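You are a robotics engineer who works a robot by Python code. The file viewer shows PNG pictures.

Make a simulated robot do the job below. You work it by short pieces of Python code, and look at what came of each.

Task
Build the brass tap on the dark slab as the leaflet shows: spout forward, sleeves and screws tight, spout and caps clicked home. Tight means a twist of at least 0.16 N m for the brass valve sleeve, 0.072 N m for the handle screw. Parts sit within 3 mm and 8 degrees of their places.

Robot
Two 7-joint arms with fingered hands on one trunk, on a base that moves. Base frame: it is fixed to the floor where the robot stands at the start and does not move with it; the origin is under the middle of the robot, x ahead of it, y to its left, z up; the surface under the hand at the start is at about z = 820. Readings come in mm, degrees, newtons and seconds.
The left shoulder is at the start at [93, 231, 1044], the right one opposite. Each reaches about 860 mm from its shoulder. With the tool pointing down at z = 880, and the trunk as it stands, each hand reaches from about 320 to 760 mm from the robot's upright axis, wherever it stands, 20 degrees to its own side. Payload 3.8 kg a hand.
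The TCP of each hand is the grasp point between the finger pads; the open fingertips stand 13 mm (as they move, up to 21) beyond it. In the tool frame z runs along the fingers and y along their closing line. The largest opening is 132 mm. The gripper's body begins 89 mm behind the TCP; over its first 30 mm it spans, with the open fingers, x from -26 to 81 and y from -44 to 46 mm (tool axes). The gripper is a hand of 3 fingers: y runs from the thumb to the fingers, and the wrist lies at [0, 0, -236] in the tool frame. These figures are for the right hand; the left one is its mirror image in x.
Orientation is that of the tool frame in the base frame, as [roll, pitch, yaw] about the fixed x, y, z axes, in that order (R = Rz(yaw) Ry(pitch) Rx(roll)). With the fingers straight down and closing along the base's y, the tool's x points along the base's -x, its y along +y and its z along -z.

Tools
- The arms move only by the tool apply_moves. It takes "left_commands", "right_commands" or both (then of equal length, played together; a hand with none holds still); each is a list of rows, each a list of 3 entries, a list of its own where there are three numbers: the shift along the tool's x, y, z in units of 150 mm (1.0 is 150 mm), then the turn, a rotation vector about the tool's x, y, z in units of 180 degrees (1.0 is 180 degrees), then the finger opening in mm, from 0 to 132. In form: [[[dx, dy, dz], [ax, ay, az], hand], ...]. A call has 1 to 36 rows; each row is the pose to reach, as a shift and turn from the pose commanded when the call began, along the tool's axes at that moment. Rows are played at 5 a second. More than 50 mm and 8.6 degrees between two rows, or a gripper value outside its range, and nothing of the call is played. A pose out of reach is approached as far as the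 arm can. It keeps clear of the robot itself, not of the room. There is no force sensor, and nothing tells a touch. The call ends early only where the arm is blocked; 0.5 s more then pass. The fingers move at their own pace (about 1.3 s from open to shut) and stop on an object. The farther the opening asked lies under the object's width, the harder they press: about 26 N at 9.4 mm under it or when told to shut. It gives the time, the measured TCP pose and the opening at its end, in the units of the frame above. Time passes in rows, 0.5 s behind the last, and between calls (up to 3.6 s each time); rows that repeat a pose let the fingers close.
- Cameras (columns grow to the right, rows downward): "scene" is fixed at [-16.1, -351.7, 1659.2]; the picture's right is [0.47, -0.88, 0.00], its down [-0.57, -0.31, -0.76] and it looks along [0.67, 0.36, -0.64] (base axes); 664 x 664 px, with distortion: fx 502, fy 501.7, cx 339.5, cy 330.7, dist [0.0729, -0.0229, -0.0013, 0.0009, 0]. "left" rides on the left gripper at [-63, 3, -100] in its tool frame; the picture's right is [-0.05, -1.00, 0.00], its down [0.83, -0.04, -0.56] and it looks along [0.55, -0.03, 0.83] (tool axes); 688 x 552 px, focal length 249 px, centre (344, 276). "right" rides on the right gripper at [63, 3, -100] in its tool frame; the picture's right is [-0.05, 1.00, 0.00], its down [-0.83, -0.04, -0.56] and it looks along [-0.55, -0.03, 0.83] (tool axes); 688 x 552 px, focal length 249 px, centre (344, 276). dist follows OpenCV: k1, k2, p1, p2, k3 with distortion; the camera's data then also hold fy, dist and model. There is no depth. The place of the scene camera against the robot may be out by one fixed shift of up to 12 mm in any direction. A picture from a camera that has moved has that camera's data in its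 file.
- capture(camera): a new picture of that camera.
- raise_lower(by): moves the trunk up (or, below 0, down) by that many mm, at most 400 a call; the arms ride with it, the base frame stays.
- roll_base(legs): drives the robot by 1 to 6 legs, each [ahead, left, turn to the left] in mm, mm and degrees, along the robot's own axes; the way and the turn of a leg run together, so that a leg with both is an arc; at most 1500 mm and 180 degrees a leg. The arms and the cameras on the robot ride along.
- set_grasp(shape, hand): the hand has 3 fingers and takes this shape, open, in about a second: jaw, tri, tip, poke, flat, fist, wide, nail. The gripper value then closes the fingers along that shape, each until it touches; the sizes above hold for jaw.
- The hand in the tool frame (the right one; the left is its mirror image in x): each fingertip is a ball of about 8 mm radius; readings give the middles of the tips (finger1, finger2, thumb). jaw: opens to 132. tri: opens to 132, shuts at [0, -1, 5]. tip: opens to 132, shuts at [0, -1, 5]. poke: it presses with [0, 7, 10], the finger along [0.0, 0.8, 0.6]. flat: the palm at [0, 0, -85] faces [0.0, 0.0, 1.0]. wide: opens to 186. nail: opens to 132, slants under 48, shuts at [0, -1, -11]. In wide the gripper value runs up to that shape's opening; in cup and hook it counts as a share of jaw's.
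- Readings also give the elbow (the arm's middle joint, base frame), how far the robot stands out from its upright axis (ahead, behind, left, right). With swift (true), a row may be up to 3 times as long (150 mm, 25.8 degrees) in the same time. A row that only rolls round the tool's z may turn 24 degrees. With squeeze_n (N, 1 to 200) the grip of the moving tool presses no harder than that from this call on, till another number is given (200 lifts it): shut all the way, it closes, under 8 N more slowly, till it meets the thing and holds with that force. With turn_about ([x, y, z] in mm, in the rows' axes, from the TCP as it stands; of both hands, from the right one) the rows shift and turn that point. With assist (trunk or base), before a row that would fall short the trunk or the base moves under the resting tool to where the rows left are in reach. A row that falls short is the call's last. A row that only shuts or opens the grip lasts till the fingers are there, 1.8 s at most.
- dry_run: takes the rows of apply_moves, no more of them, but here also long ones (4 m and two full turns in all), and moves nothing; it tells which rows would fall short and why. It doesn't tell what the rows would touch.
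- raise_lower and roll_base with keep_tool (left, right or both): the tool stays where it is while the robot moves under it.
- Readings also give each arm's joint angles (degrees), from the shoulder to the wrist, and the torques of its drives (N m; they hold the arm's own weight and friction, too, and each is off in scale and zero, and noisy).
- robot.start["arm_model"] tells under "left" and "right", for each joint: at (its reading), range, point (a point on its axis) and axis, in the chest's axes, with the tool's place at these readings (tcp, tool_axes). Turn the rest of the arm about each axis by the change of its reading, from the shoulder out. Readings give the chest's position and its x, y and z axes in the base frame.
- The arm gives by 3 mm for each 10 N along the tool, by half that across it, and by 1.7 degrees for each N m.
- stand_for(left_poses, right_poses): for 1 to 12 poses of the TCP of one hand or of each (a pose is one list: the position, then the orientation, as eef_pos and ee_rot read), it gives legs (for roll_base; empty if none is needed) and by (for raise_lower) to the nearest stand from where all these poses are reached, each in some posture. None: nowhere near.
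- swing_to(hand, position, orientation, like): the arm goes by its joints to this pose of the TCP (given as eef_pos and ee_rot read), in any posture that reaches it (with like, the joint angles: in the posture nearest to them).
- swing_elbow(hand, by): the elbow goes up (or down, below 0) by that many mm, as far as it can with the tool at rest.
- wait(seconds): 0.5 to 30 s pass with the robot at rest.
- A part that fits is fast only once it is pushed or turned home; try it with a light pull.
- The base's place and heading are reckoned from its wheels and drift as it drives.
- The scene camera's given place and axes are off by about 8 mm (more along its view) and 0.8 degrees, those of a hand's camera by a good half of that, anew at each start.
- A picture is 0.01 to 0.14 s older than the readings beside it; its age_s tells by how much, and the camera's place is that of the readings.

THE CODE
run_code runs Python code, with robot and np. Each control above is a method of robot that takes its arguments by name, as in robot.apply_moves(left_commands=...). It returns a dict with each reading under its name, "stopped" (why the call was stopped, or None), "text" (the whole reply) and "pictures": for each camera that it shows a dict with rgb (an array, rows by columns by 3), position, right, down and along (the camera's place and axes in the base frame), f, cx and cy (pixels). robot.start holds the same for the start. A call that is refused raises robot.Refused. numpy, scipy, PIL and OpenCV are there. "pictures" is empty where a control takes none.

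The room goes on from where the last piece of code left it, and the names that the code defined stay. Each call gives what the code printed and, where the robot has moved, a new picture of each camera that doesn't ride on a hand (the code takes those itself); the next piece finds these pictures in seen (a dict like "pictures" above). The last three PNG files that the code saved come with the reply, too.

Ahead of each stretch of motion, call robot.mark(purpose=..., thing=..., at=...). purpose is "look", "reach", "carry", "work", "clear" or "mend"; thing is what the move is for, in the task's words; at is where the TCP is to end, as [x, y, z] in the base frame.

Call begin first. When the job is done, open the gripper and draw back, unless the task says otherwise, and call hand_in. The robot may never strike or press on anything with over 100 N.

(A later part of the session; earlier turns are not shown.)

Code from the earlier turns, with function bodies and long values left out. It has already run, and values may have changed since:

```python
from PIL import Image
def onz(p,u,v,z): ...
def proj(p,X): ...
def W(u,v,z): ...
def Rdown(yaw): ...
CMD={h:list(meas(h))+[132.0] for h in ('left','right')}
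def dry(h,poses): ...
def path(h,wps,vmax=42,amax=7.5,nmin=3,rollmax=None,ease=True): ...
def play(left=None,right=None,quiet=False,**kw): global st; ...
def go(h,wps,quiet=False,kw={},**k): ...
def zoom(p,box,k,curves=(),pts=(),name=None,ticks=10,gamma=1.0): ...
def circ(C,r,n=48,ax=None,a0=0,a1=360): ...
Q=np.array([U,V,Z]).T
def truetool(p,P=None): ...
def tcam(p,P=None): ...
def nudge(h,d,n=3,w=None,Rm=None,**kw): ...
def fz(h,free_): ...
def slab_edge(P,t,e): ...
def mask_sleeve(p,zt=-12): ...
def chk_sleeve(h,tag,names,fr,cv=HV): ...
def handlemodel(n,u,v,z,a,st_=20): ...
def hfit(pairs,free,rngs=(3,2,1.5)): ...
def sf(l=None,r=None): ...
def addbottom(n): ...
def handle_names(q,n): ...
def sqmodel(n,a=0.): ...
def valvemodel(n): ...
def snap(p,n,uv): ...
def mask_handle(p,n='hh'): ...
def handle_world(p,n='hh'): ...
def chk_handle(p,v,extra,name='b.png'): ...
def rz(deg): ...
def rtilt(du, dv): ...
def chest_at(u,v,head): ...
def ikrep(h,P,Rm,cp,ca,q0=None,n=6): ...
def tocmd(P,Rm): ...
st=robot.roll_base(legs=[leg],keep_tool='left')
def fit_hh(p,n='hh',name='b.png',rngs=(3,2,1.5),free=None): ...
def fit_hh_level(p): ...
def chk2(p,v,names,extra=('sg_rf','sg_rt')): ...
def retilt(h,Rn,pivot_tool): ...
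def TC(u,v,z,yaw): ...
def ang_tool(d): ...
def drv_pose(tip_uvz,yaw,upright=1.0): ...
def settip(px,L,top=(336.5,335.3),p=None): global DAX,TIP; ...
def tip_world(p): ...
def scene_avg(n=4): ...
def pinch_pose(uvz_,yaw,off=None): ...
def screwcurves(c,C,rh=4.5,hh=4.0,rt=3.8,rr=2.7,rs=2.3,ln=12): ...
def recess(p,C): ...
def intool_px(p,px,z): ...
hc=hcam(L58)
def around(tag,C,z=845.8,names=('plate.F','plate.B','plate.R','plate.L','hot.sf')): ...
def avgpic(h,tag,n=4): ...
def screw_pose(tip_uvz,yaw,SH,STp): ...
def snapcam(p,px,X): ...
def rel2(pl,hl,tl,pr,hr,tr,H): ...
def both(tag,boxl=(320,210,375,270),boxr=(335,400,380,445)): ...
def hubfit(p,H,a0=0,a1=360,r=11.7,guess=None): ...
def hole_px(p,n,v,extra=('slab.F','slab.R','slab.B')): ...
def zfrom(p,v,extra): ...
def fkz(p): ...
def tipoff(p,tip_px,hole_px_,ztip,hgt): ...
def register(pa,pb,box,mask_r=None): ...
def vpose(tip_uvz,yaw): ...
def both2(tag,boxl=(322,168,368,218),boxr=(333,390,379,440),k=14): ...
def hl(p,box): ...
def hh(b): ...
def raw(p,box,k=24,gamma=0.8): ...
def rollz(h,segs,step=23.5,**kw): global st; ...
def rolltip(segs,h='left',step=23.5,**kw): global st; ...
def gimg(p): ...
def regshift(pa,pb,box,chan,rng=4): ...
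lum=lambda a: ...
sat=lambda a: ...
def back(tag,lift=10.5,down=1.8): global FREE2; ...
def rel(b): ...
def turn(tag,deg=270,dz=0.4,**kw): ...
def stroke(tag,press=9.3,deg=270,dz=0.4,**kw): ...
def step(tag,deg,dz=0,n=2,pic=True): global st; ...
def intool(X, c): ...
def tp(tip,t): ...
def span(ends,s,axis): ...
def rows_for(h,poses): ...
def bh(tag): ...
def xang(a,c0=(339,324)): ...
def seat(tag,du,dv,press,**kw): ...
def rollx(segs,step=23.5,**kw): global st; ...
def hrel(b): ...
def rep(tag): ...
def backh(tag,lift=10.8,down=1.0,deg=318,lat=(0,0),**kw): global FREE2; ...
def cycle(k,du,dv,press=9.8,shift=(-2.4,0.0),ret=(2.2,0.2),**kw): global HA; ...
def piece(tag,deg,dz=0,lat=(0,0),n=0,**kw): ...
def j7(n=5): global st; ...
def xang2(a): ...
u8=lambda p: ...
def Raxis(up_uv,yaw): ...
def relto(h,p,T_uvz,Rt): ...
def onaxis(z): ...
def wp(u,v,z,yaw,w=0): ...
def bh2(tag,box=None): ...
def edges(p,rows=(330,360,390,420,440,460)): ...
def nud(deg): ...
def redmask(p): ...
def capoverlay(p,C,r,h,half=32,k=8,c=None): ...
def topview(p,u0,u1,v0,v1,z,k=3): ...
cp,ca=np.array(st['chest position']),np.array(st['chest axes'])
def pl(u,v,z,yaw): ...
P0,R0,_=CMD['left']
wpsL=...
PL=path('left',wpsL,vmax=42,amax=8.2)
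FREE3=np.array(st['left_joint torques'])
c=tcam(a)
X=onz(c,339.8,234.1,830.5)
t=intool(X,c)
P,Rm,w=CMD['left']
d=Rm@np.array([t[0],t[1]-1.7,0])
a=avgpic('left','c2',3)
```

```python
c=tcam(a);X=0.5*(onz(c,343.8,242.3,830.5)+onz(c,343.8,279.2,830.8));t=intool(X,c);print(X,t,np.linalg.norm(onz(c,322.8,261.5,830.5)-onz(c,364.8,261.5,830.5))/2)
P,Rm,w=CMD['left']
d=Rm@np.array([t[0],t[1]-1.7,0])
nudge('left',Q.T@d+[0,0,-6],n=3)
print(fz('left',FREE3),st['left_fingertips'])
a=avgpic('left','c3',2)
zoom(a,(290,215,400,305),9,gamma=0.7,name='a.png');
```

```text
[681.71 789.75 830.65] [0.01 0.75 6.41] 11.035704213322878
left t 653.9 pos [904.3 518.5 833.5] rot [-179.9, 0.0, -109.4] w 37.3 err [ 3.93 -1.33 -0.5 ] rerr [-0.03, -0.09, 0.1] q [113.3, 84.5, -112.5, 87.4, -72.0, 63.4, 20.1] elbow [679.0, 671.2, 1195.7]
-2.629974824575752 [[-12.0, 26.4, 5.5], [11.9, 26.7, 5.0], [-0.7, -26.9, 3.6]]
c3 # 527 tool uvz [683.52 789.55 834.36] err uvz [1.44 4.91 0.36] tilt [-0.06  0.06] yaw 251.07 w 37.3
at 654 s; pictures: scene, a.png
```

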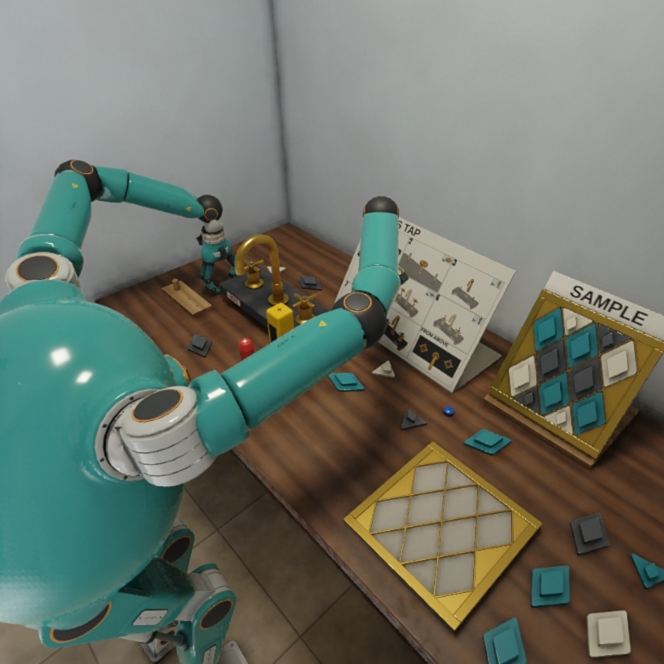

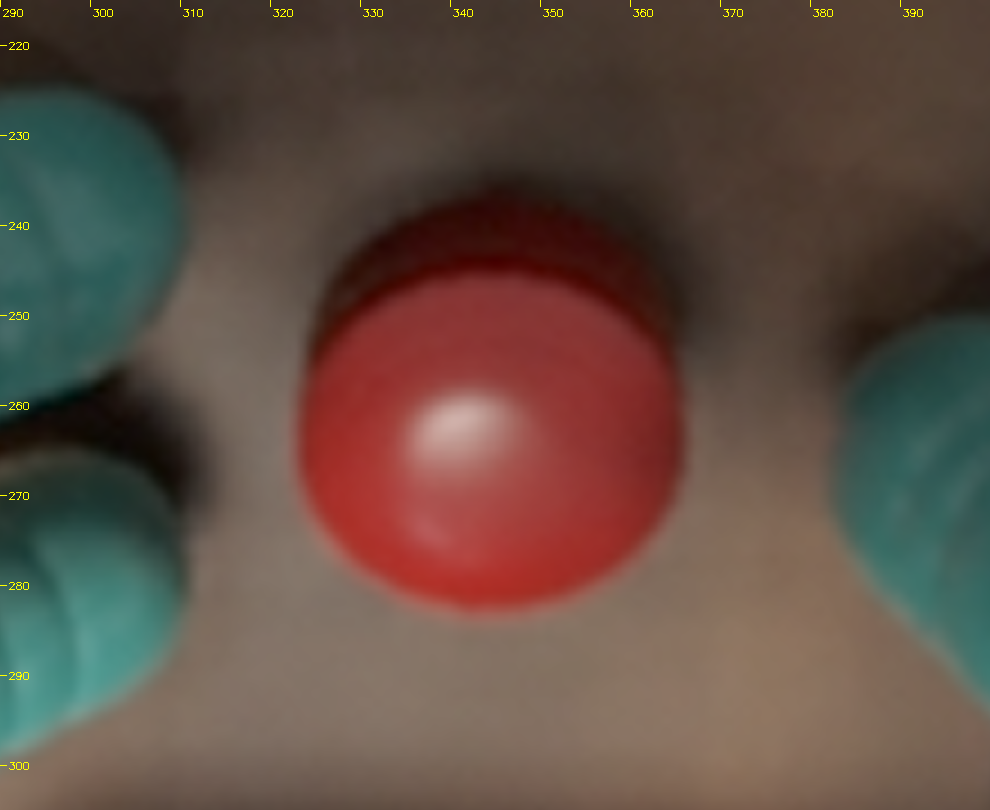

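```python
P,Rm,w=CMD['left']
play(left=[(P+[0,0,-1.2],Rm,w),(P+[0,0,-1.2],Rm,0)],squeeze_n=10)
print(fz('left',FREE3),st['left_fingertips'])
a=avgpic('left','c4',2)
zoom(a,(290,215,400,305),9,gamma=0.7,name='a.png');
```

```text
left t 655.1 pos [904.5 518.  833.3] rot [-179.9, 0.0, -109.4] w 21.1 err [ 4.13 -1.83  0.5 ] rerr [-0.03, -0.09, 0.1] q [113.3, 84.4, -112.4, 87.5, -72.1, 63.3, 20.2] elbow [679.0, 671.2, 1195.7]
-3.461500843437459 [[-11.8, 17.9, 5.2], [11.4, 19.0, 5.0], [-0.3, -18.3, 4.1]]
c4 # 528 tool uvz [683.88 789.14 834.05] err uvz [1.8  4.5  1.25] tilt [-0.13  0.04] yaw 251.06 w 21.1
at 655 s; pictures: scene, a.png
```

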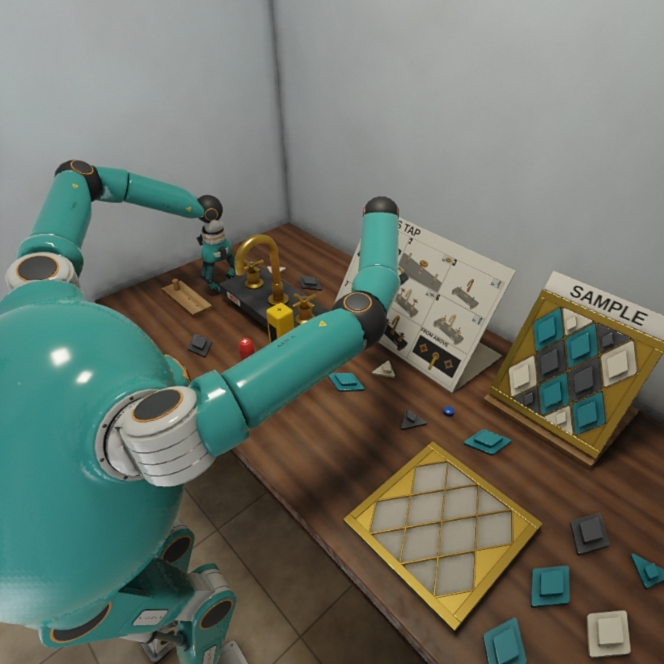

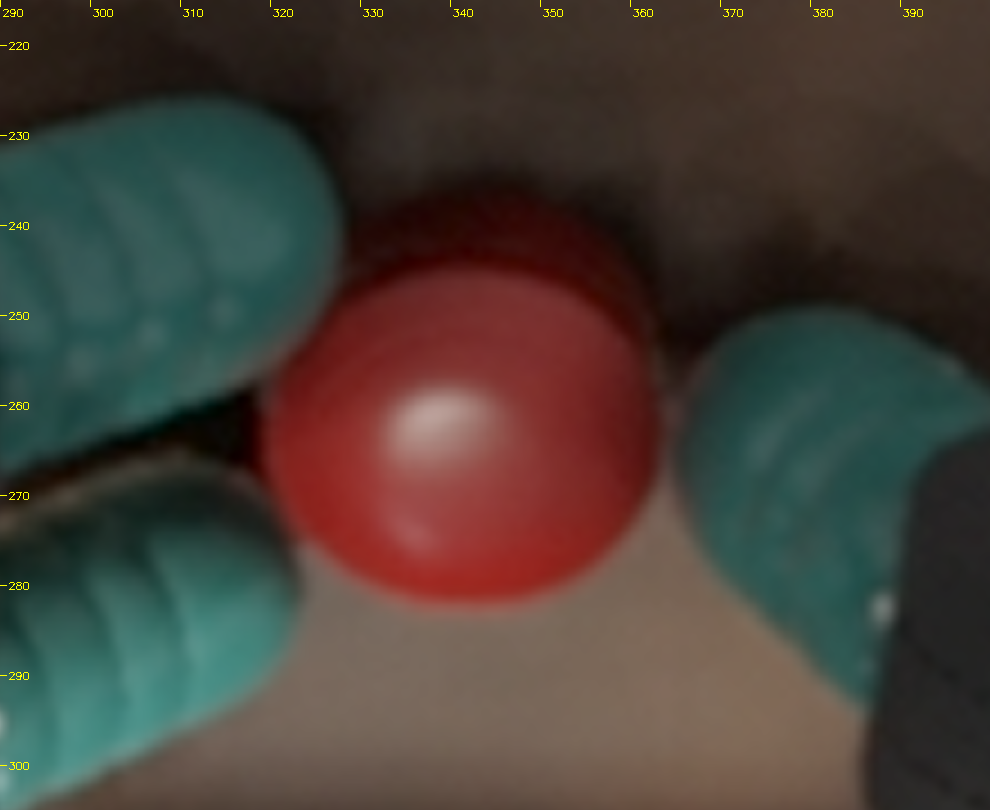

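```python
robot.mark(purpose='carry',thing='red cap to the hot handle',at=[float(x) for x in TC(714.6,669.8,960,251)[0]])
P,Rm,w=CMD['left']
play(left=[(P+[0,0,z],Rm,0) for z in (1.5,4,8,13,16)])
print(fz('left',FREE3),st['left_fingertips'])
a=avgpic('left','c5',3)
zoom(a,(290,215,400,305),9,gamma=0.7,name='a.png');
```

```text
left t 656.4 pos [903.4 518.2 847.2] rot [-179.8, 0.0, -109.4] w 16.3 err [ 3.03 -1.63 -1.6 ] rerr [-0.07, -0.19, 0.1] q [114.5, 85.2, -111.8, 88.0, -72.1, 65.1, 20.4] elbow [673.2, 671.5, 1199.0]
0.6443299004931485 [[-11.5, 14.8, 4.6], [12.5, 15.6, 5.4], [-0.4, -15.3, 3.2]]
c5 # 529 tool uvz [682.65 787.47 845.81] err uvz [ 0.57  2.83 -2.99] tilt [-0.17  0.09] yaw 250.92 w 16.3
at 656 s; pictures: scene, a.png
```

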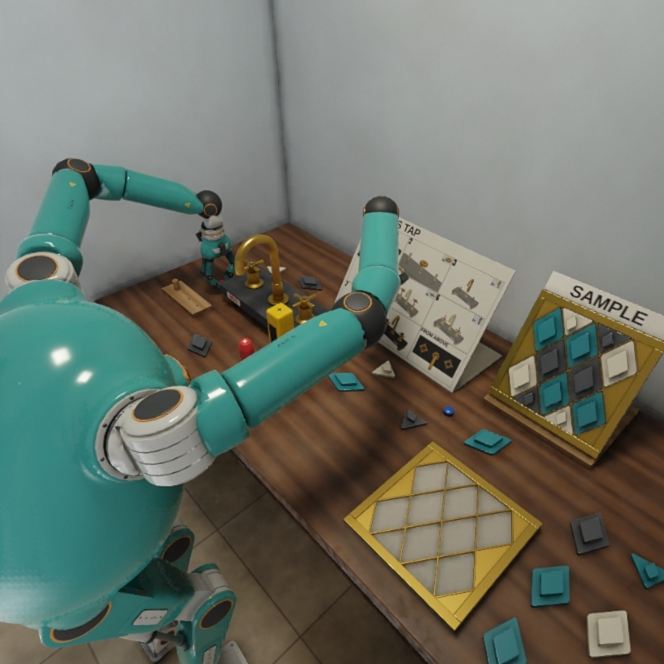

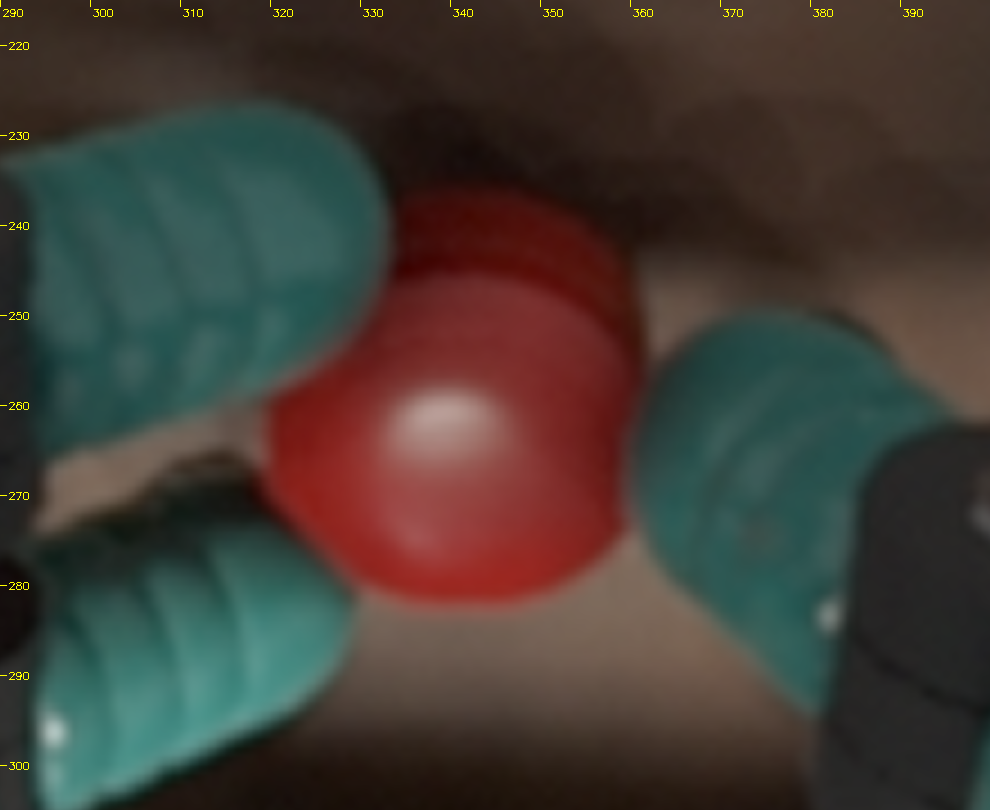

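```python
def toolray(x,y,z):
    d=np.array(hc['along'])+(x-hc['cx'])/hc['f']*np.array(hc['right'])+(y-hc['cy'])/hc['f']*np.array(hc['down']);o=np.array(hc['position']);return o+d*(z-o[2])/d[2]
CAPT=0.5*(toolray(341.5,245,2.8)+toolray(341.2,282,2.6));print(CAPT,toolray(341.8,235.5,12.8))
Rt=Rdown(270);off=Q.T@(Rt@np.array([CAPT[0],CAPT[1],0]));print(off)
Pe=W(714.6-off[0]-0.5,669.8-off[1]-4,976);Re=TC(0,0,0,270)[1]
P,Rm,w=CMD['left']
go('left',[(P+[0,0,75],Rm,0),(W(692,745,985),TC(0,0,0,260)[1],0),(Pe+[0,0,10],Re,0),(Pe,Re,0)],vmax=30)
FREE2=np.array(st['left_joint torques'])
BOXL=(305,205,385,295);BOXR2=(394,484,439,529)
def bc(tag,box=None,hl='left',hr='right'):
    a=avgpic(hl,tag,3);b=avgpic(hr,tag+'r',5)
    Image.fromarray(np.hstack([zoom(a,BOXL,10,gamma=0.7,ticks=5),zoom(b,box or BOXR2,20,gamma=0.7,ticks=5)])).save('a.png');print(st[hl+'_fingertips'],'fz',round(fz(hl,FREE2),1));return a,b
a,b=bc('c6')
```

```text
[-0.46  2.04  2.7 ] [-11.86   2.44  12.8 ]
[-2.07 -0.23  0.  ]
left t 659.1 pos [896.4 395.7 974.8] rot [-179.7, -0.1, -90.7] w 16.2 err [ 2.41 -0.88 -1.2 ] rerr [-0.1, -0.3, -0.2] q [128.0, 74.5, -106.9, 86.2, -67.2, 79.8, 51.6] elbow [691.2, 609.8, 1252.6]
c6 # 530 tool uvz [715.85 669.   973.5 ] err uvz [-0.32  2.98 -2.5 ] tilt [-0.33 -0.03] yaw 269.71 w 16.2
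c6r # 531 tool uvz [792.36 281.72 963.85] err uvz [ 3.79  4.7  -1.35] tilt [-0.03 -0.05] yaw 250.9 w 43.4
[[-11.5, 14.8, 4.6], [12.5, 15.6, 5.4], [-0.4, -15.3, 3.2]] fz 0.0
at 659 s; pictures: scene, a.png
```

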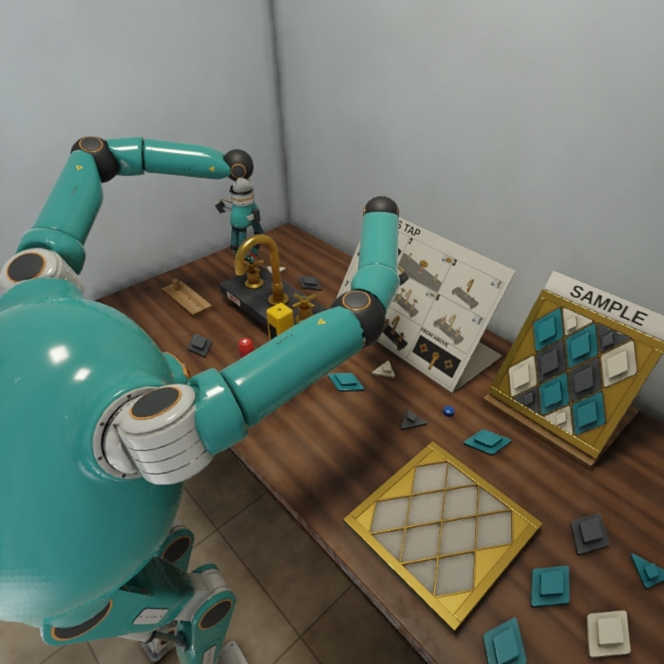

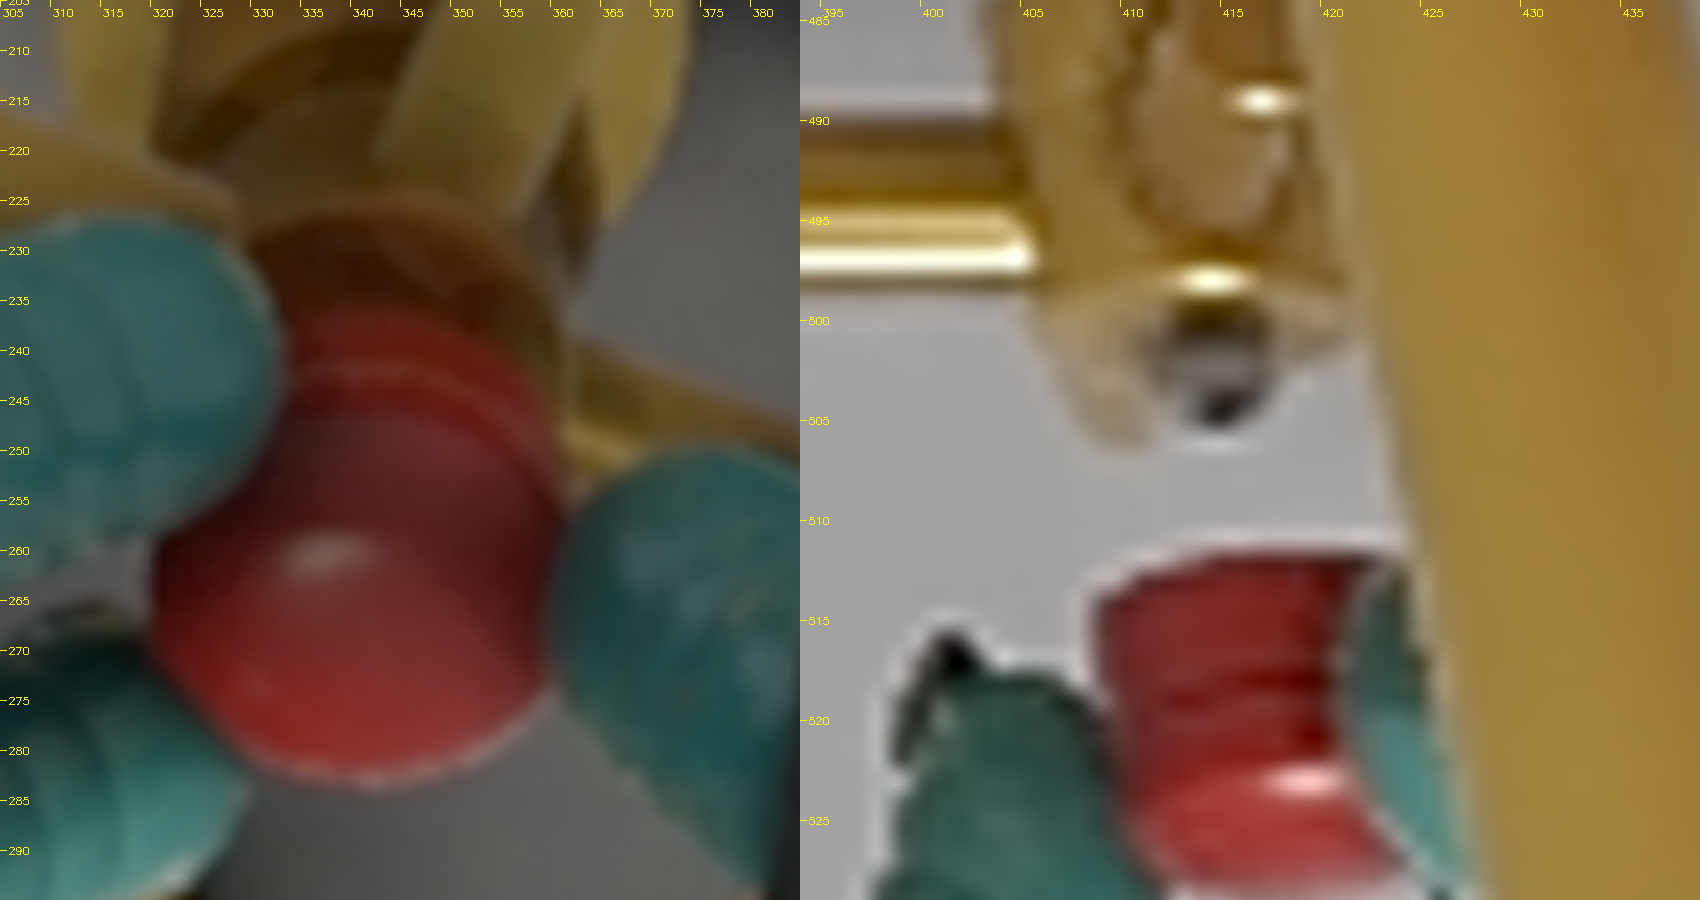

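```python
c=tcam(a);HH=np.array([714.6,669.8,946.8])
cur=[proj(c,circ(HH,12,72)),proj(c,circ([714.6,669.8,880.5],24,72))]
for ang in (0,90,180,270):
    dv=np.array([np.cos(np.radians(ang)),np.sin(np.radians(ang)),0]);cur.append(proj(c,np.array([HH+[0,0,-6]+dv*s for s in np.linspace(12,38,14)])))
zoom(a,(280,165,410,295),8,curves=cur,gamma=0.55,name='b.png');
T,Rm=truetool(a);print(Q.T@(T+Rm@np.array([CAPT[0],CAPT[1],12.8])))
```

```text
[713.85 668.79 960.69]
at 659 s; pictures: b.png
```

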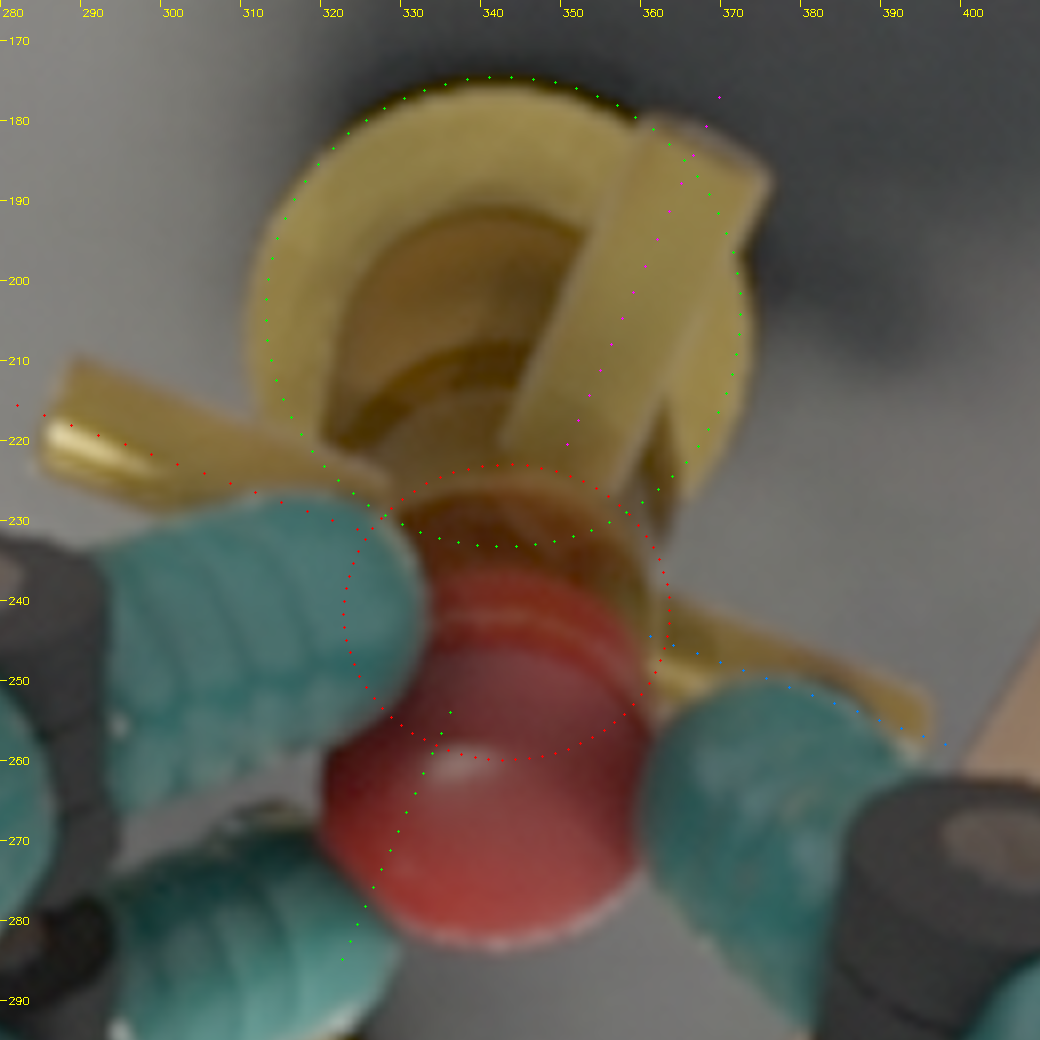

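```python
nudge('left',(0.5,0.9,-9.0),n=3)
a,b=bc('c7')
c=tcam(a);T,Rm=truetool(a);print(Q.T@(T+Rm@np.array([CAPT[0],CAPT[1],12.8])))
def hubov(a,HH,name='b.png',zf=880.5,box=(280,170,410,300)):
    c=tcam(a);cur=[proj(c,circ(HH,11,72)),proj(c,circ([HH[0],HH[1],zf],25,72))]
    for ang in (0,90,180,270):
        dv=np.array([np.cos(np.radians(ang)),np.sin(np.radians(ang)),0]);cur.append(proj(c,np.array([HH+[0,0,-6]+dv*s for s in np.linspace(12,36,13)])))
    zoom(a,box,8,curves=cur,gamma=0.55,name=name)
hubov(a,HH)
```

```text
left t 659.9 pos [897.3 395.7 965. ] rot [-179.8, 0.0, -90.7] w 16.2 err [ 2.54 -1.57 -2.  ] rerr [-0.0, -0.2, -0.2] q [126.9, 74.3, -107.1, 86.0, -67.5, 78.8, 51.3] elbow [695.2, 610.5, 1246.7]
c7 # 532 tool uvz [718.73 671.27 965.5 ] err uvz [ 2.06  4.34 -1.5 ] tilt [-0.28 -0.11] yaw 269.73 w 16.2
c7r # 533 tool uvz [792.13 282.18 962.55] err uvz [ 3.56  5.16 -2.65] tilt [-0.05  0.05] yaw 250.83 w 43.4
[[-11.5, 14.8, 4.6], [12.5, 15.6, 5.4], [-0.4, -15.3, 3.2]] fz 0.6
[716.72 671.07 952.69]
at 660 s; pictures: scene, a.png, b.png
```

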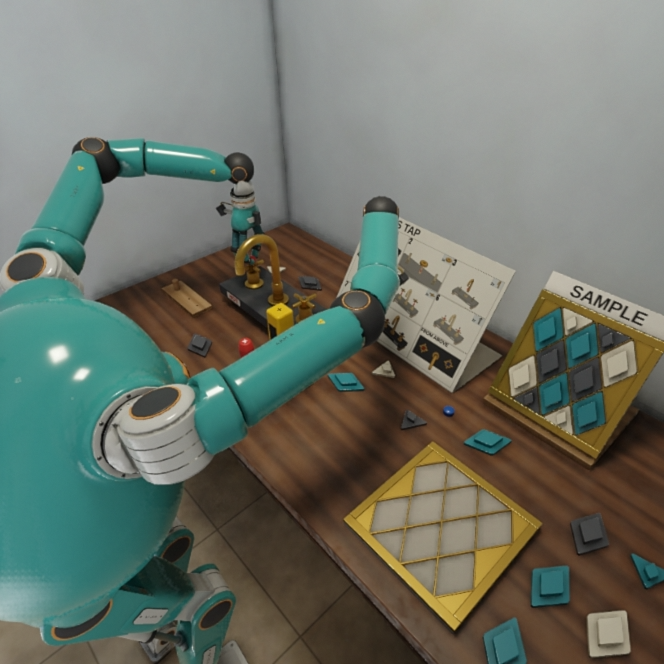

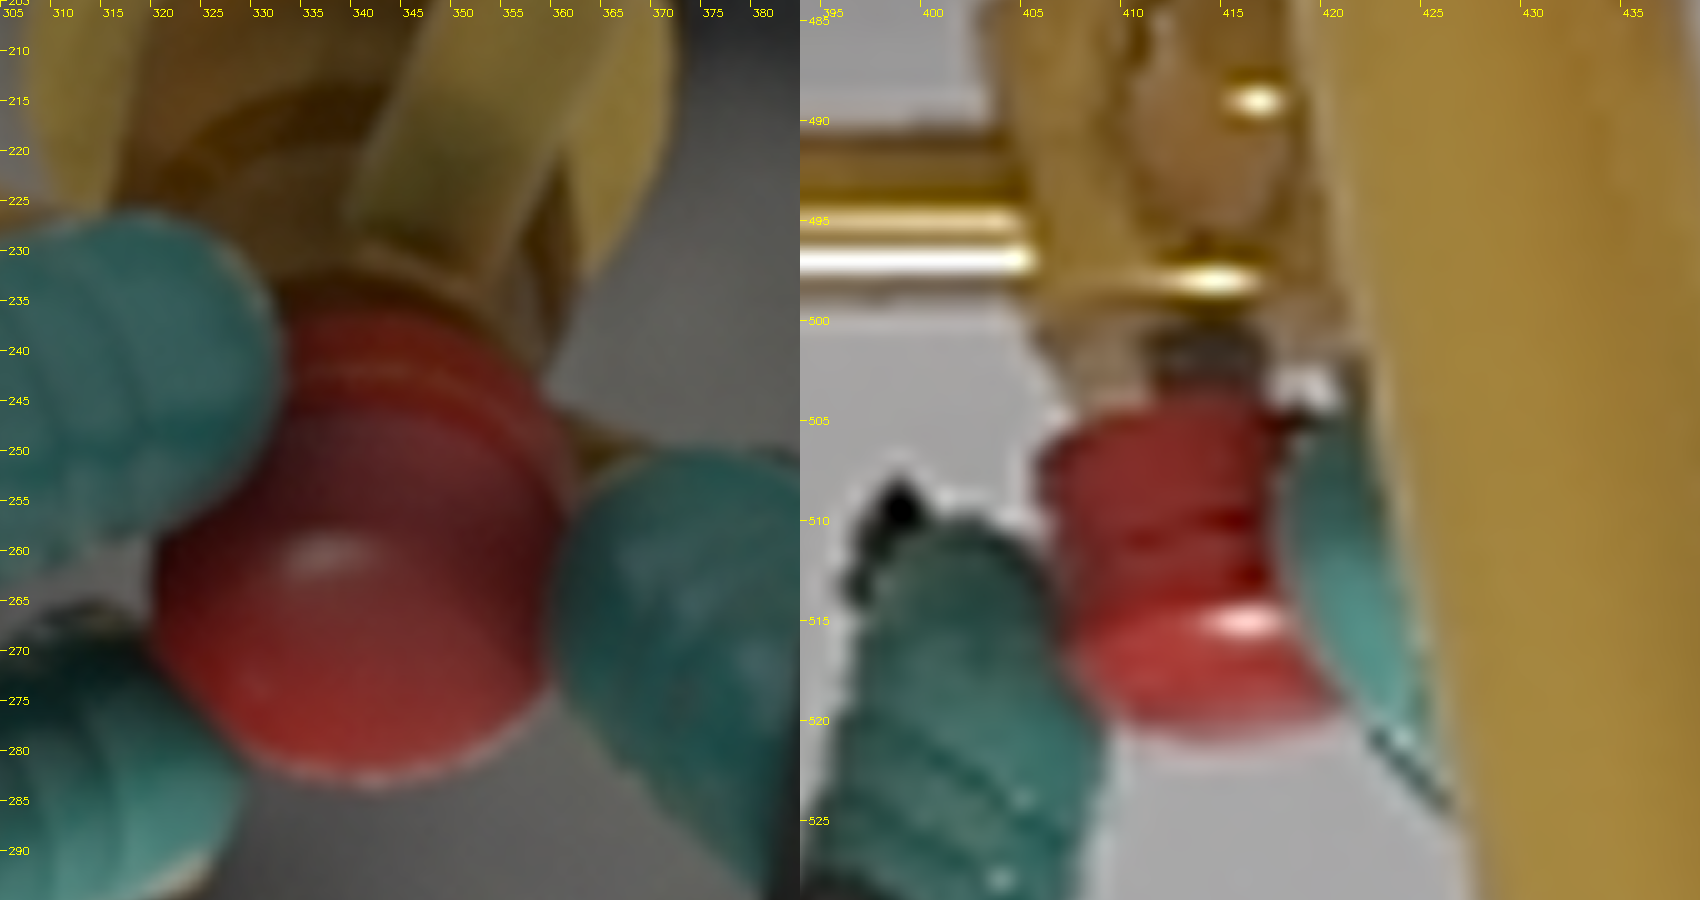

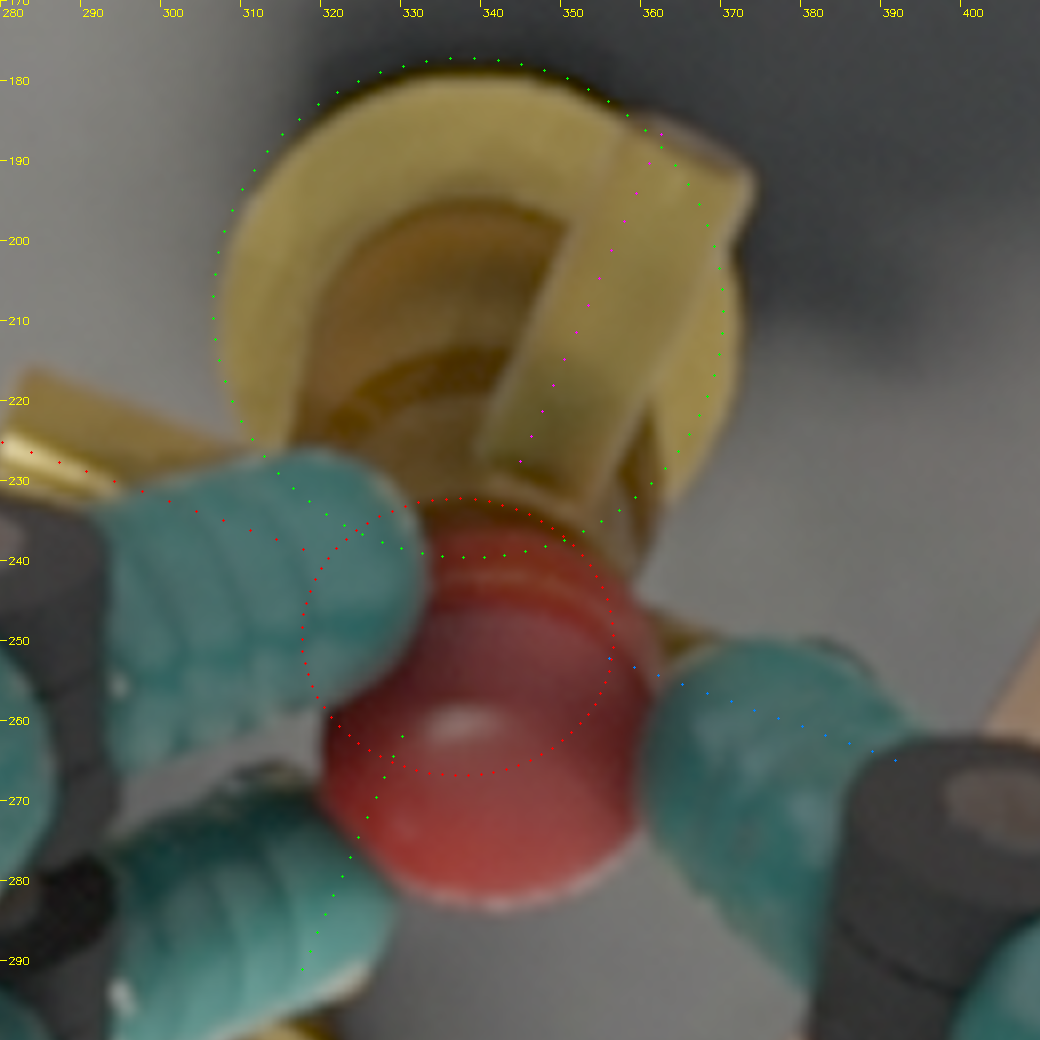

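```python
P,Rm,w=CMD['left']
play(left=[(P+W(*d),Rm,0) for d in ((-0.9,-0.4,0),(-1.4,-0.6,-0.8),(-1.4,-0.6,-2.2))])
a,b=bc('c8')
c=tcam(a);T,Rm=truetool(a);print(Q.T@(T+Rm@np.array([CAPT[0],CAPT[1],12.8])))
hubov(a,HH)
```

```text
left t 660.9 pos [896.6 396.3 962.8] rot [-179.8, 0.0, -90.7] w 16.3 err [ 3.36 -0.86 -2.  ] rerr [-0.0, -0.2, -0.2] q [126.7, 74.3, -107.1, 86.4, -67.6, 78.5, 51.6] elbow [696.1, 613.0, 1248.1]
c8 # 534 tool uvz [716.48 670.86 962.42] err uvz [ 1.21  4.53 -2.38] tilt [-0.22 -0.07] yaw 269.7 w 16.3
c8r # 535 tool uvz [792.08 282.06 962.55] err uvz [ 3.51  5.03 -2.65] tilt [-0.05  0.04] yaw 250.82 w 43.4
[[-11.5, 14.8, 4.6], [12.5, 15.6, 5.4], [-0.4, -15.3, 3.2]] fz 0.3
[714.46 670.65 949.61]
at 661 s; pictures: scene, a.png, b.png
```

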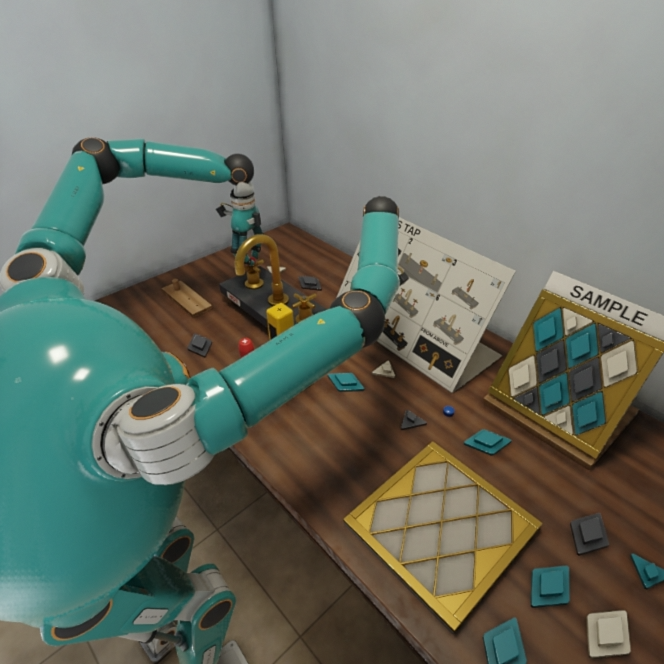

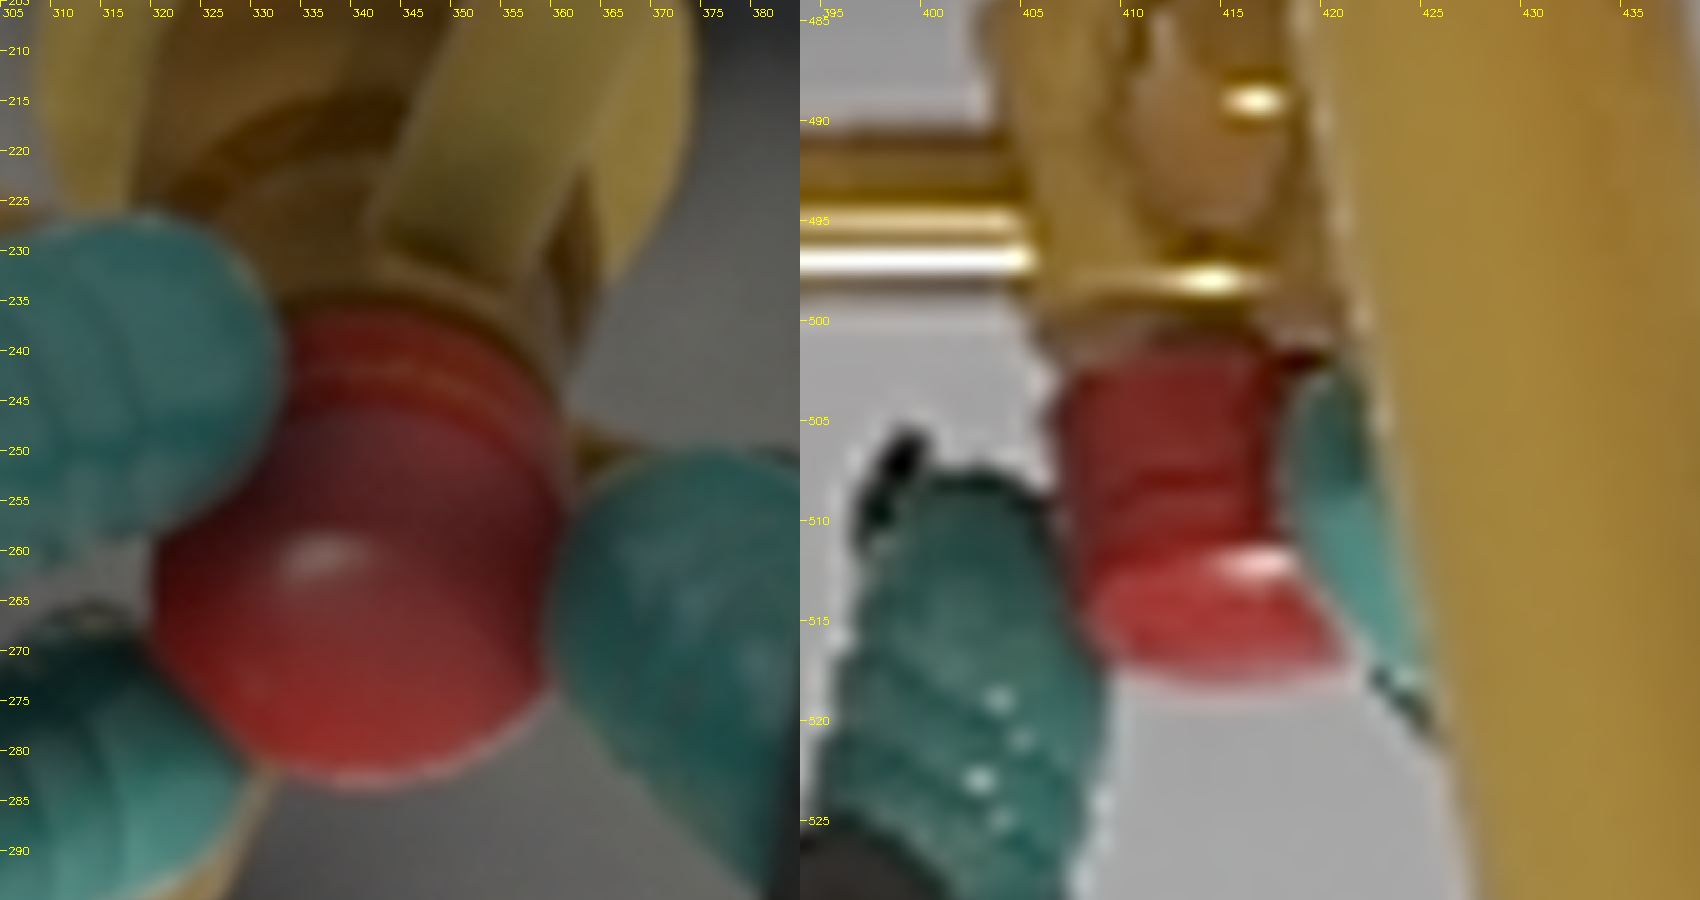

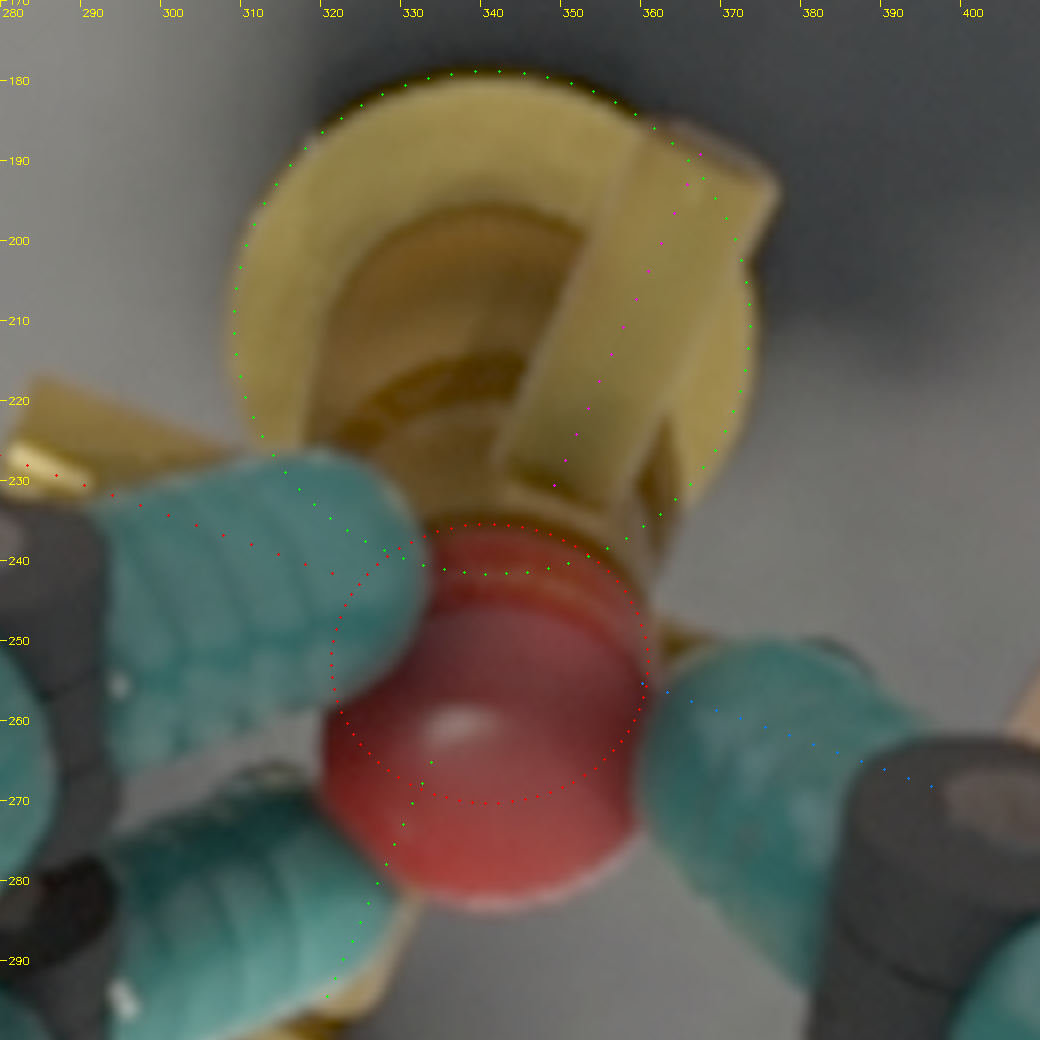

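```python
robot.mark(purpose='work',thing='red cap',at=[float(x) for x in CMD['left'][0]+[0,0,-3]])
nudge('left',(0,-0.2,-6.5),n=4)
a,b=bc('c9')
```

```text
left t 662.0 pos [895.4 394.3 958.9] rot [-179.6, 0.0, -90.8] w 16.9 err [ 2.23 -2.67  0.6 ] rerr [-0.0, -0.4, -0.3] q [126.3, 74.4, -107.0, 86.8, -67.9, 77.9, 51.8] elbow [692.5, 609.8, 1244.7]
c9 # 536 tool uvz [715.05 670.22 958.8 ] err uvz [-0.22  4.1   0.5 ] tilt [-0.47 -0.09] yaw 269.7 w 16.9
c9r # 537 tool uvz [791.82 281.99 962.57] err uvz [ 3.24  4.96 -2.63] tilt [-0.06  0.03] yaw 250.82 w 43.4
[[-11.9, 14.9, 4.1], [11.8, 16.0, 3.5], [-0.4, -15.3, 3.2]] fz -4.9
at 662 s; pictures: scene, a.png
```

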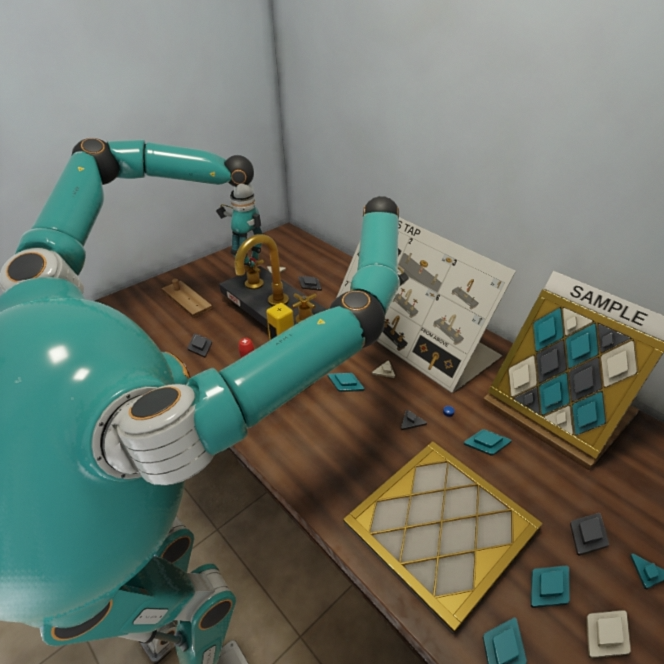

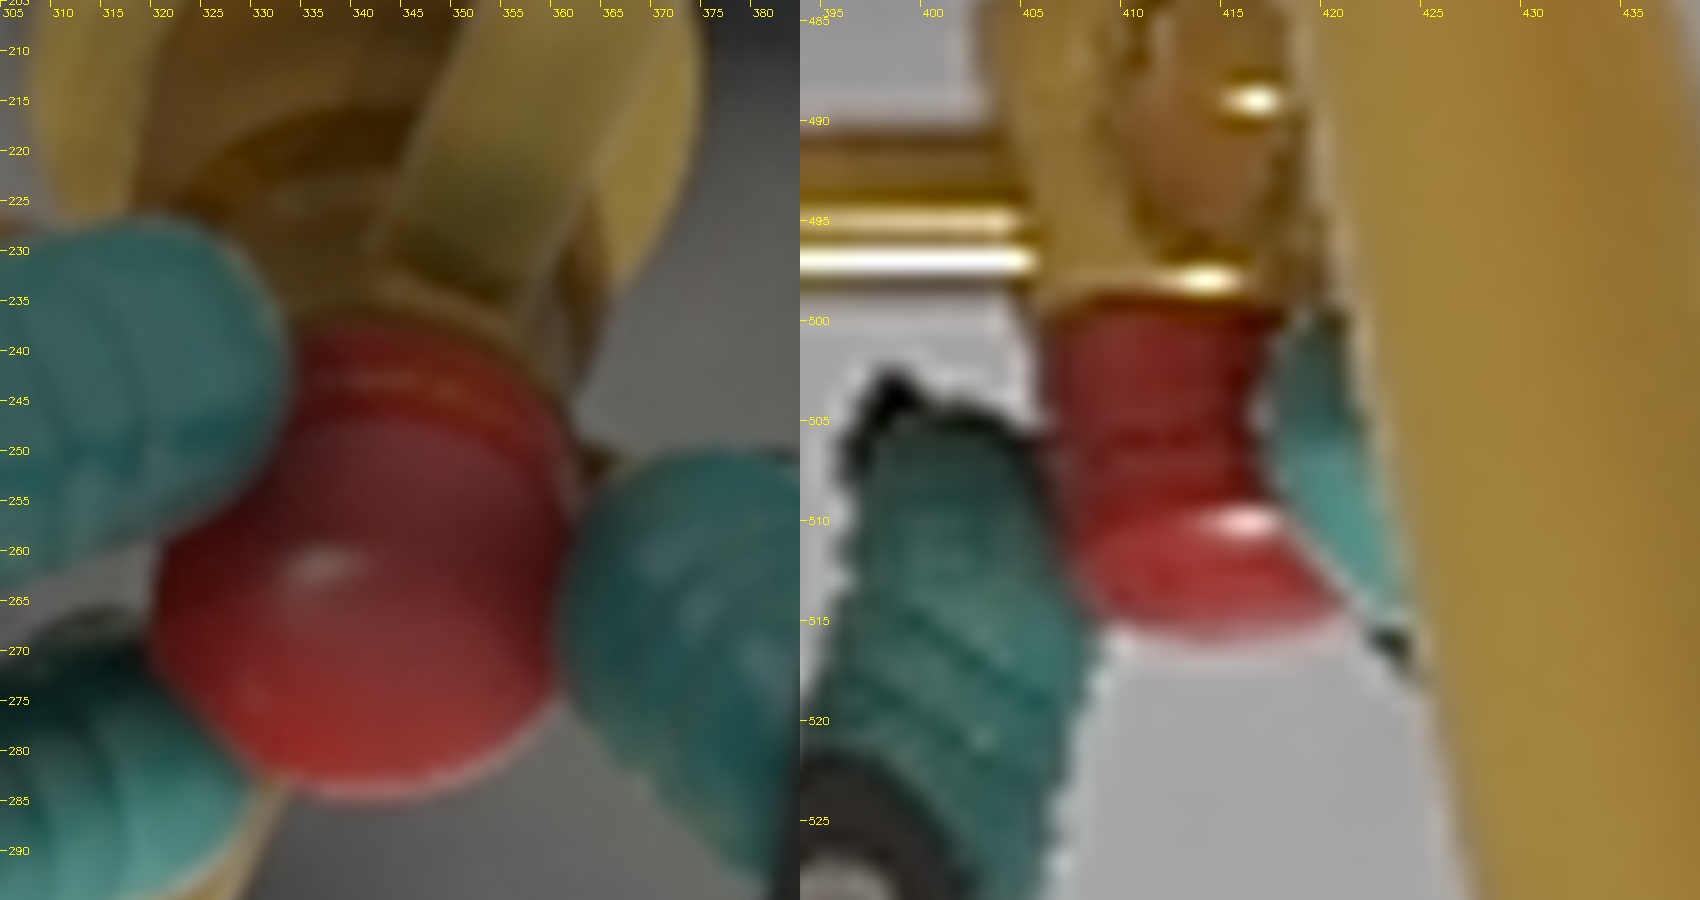

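```python
c9b=b
P,Rm,w=CMD['left']
play(left=[(P+[0,0,-z],Rm,0) for z in (0.5,2,5,9,12.5,14)],squeeze_n=200)
a,b=bc('c10')
```

```text
left t 663.4 pos [896.3 395.1 956.1] rot [-179.2, -0.3, -90.7] w 19.2 err [ 3.13 -1.87 11.8 ] rerr [-0.31, -0.8, -0.19] q [125.5, 74.2, -106.8, 86.4, -68.3, 77.1, 51.7] elbow [694.6, 610.9, 1241.1]
c10 # 538 tool uvz [717.74 669.92 954.92] err uvz [ 2.46  3.79 10.62] tilt [-0.84  0.07] yaw 269.73 w 19.2
c10r # 539 tool uvz [790.43 281.28 962.88] err uvz [ 1.86  4.25 -2.32] tilt [ 0.02 -0.08] yaw 250.99 w 43.4
[[-11.9, 14.9, 4.1], [11.6, 15.2, 4.0], [-0.6, -13.2, 2.1]] fz -18.6
at 663 s; pictures: scene, a.png
```

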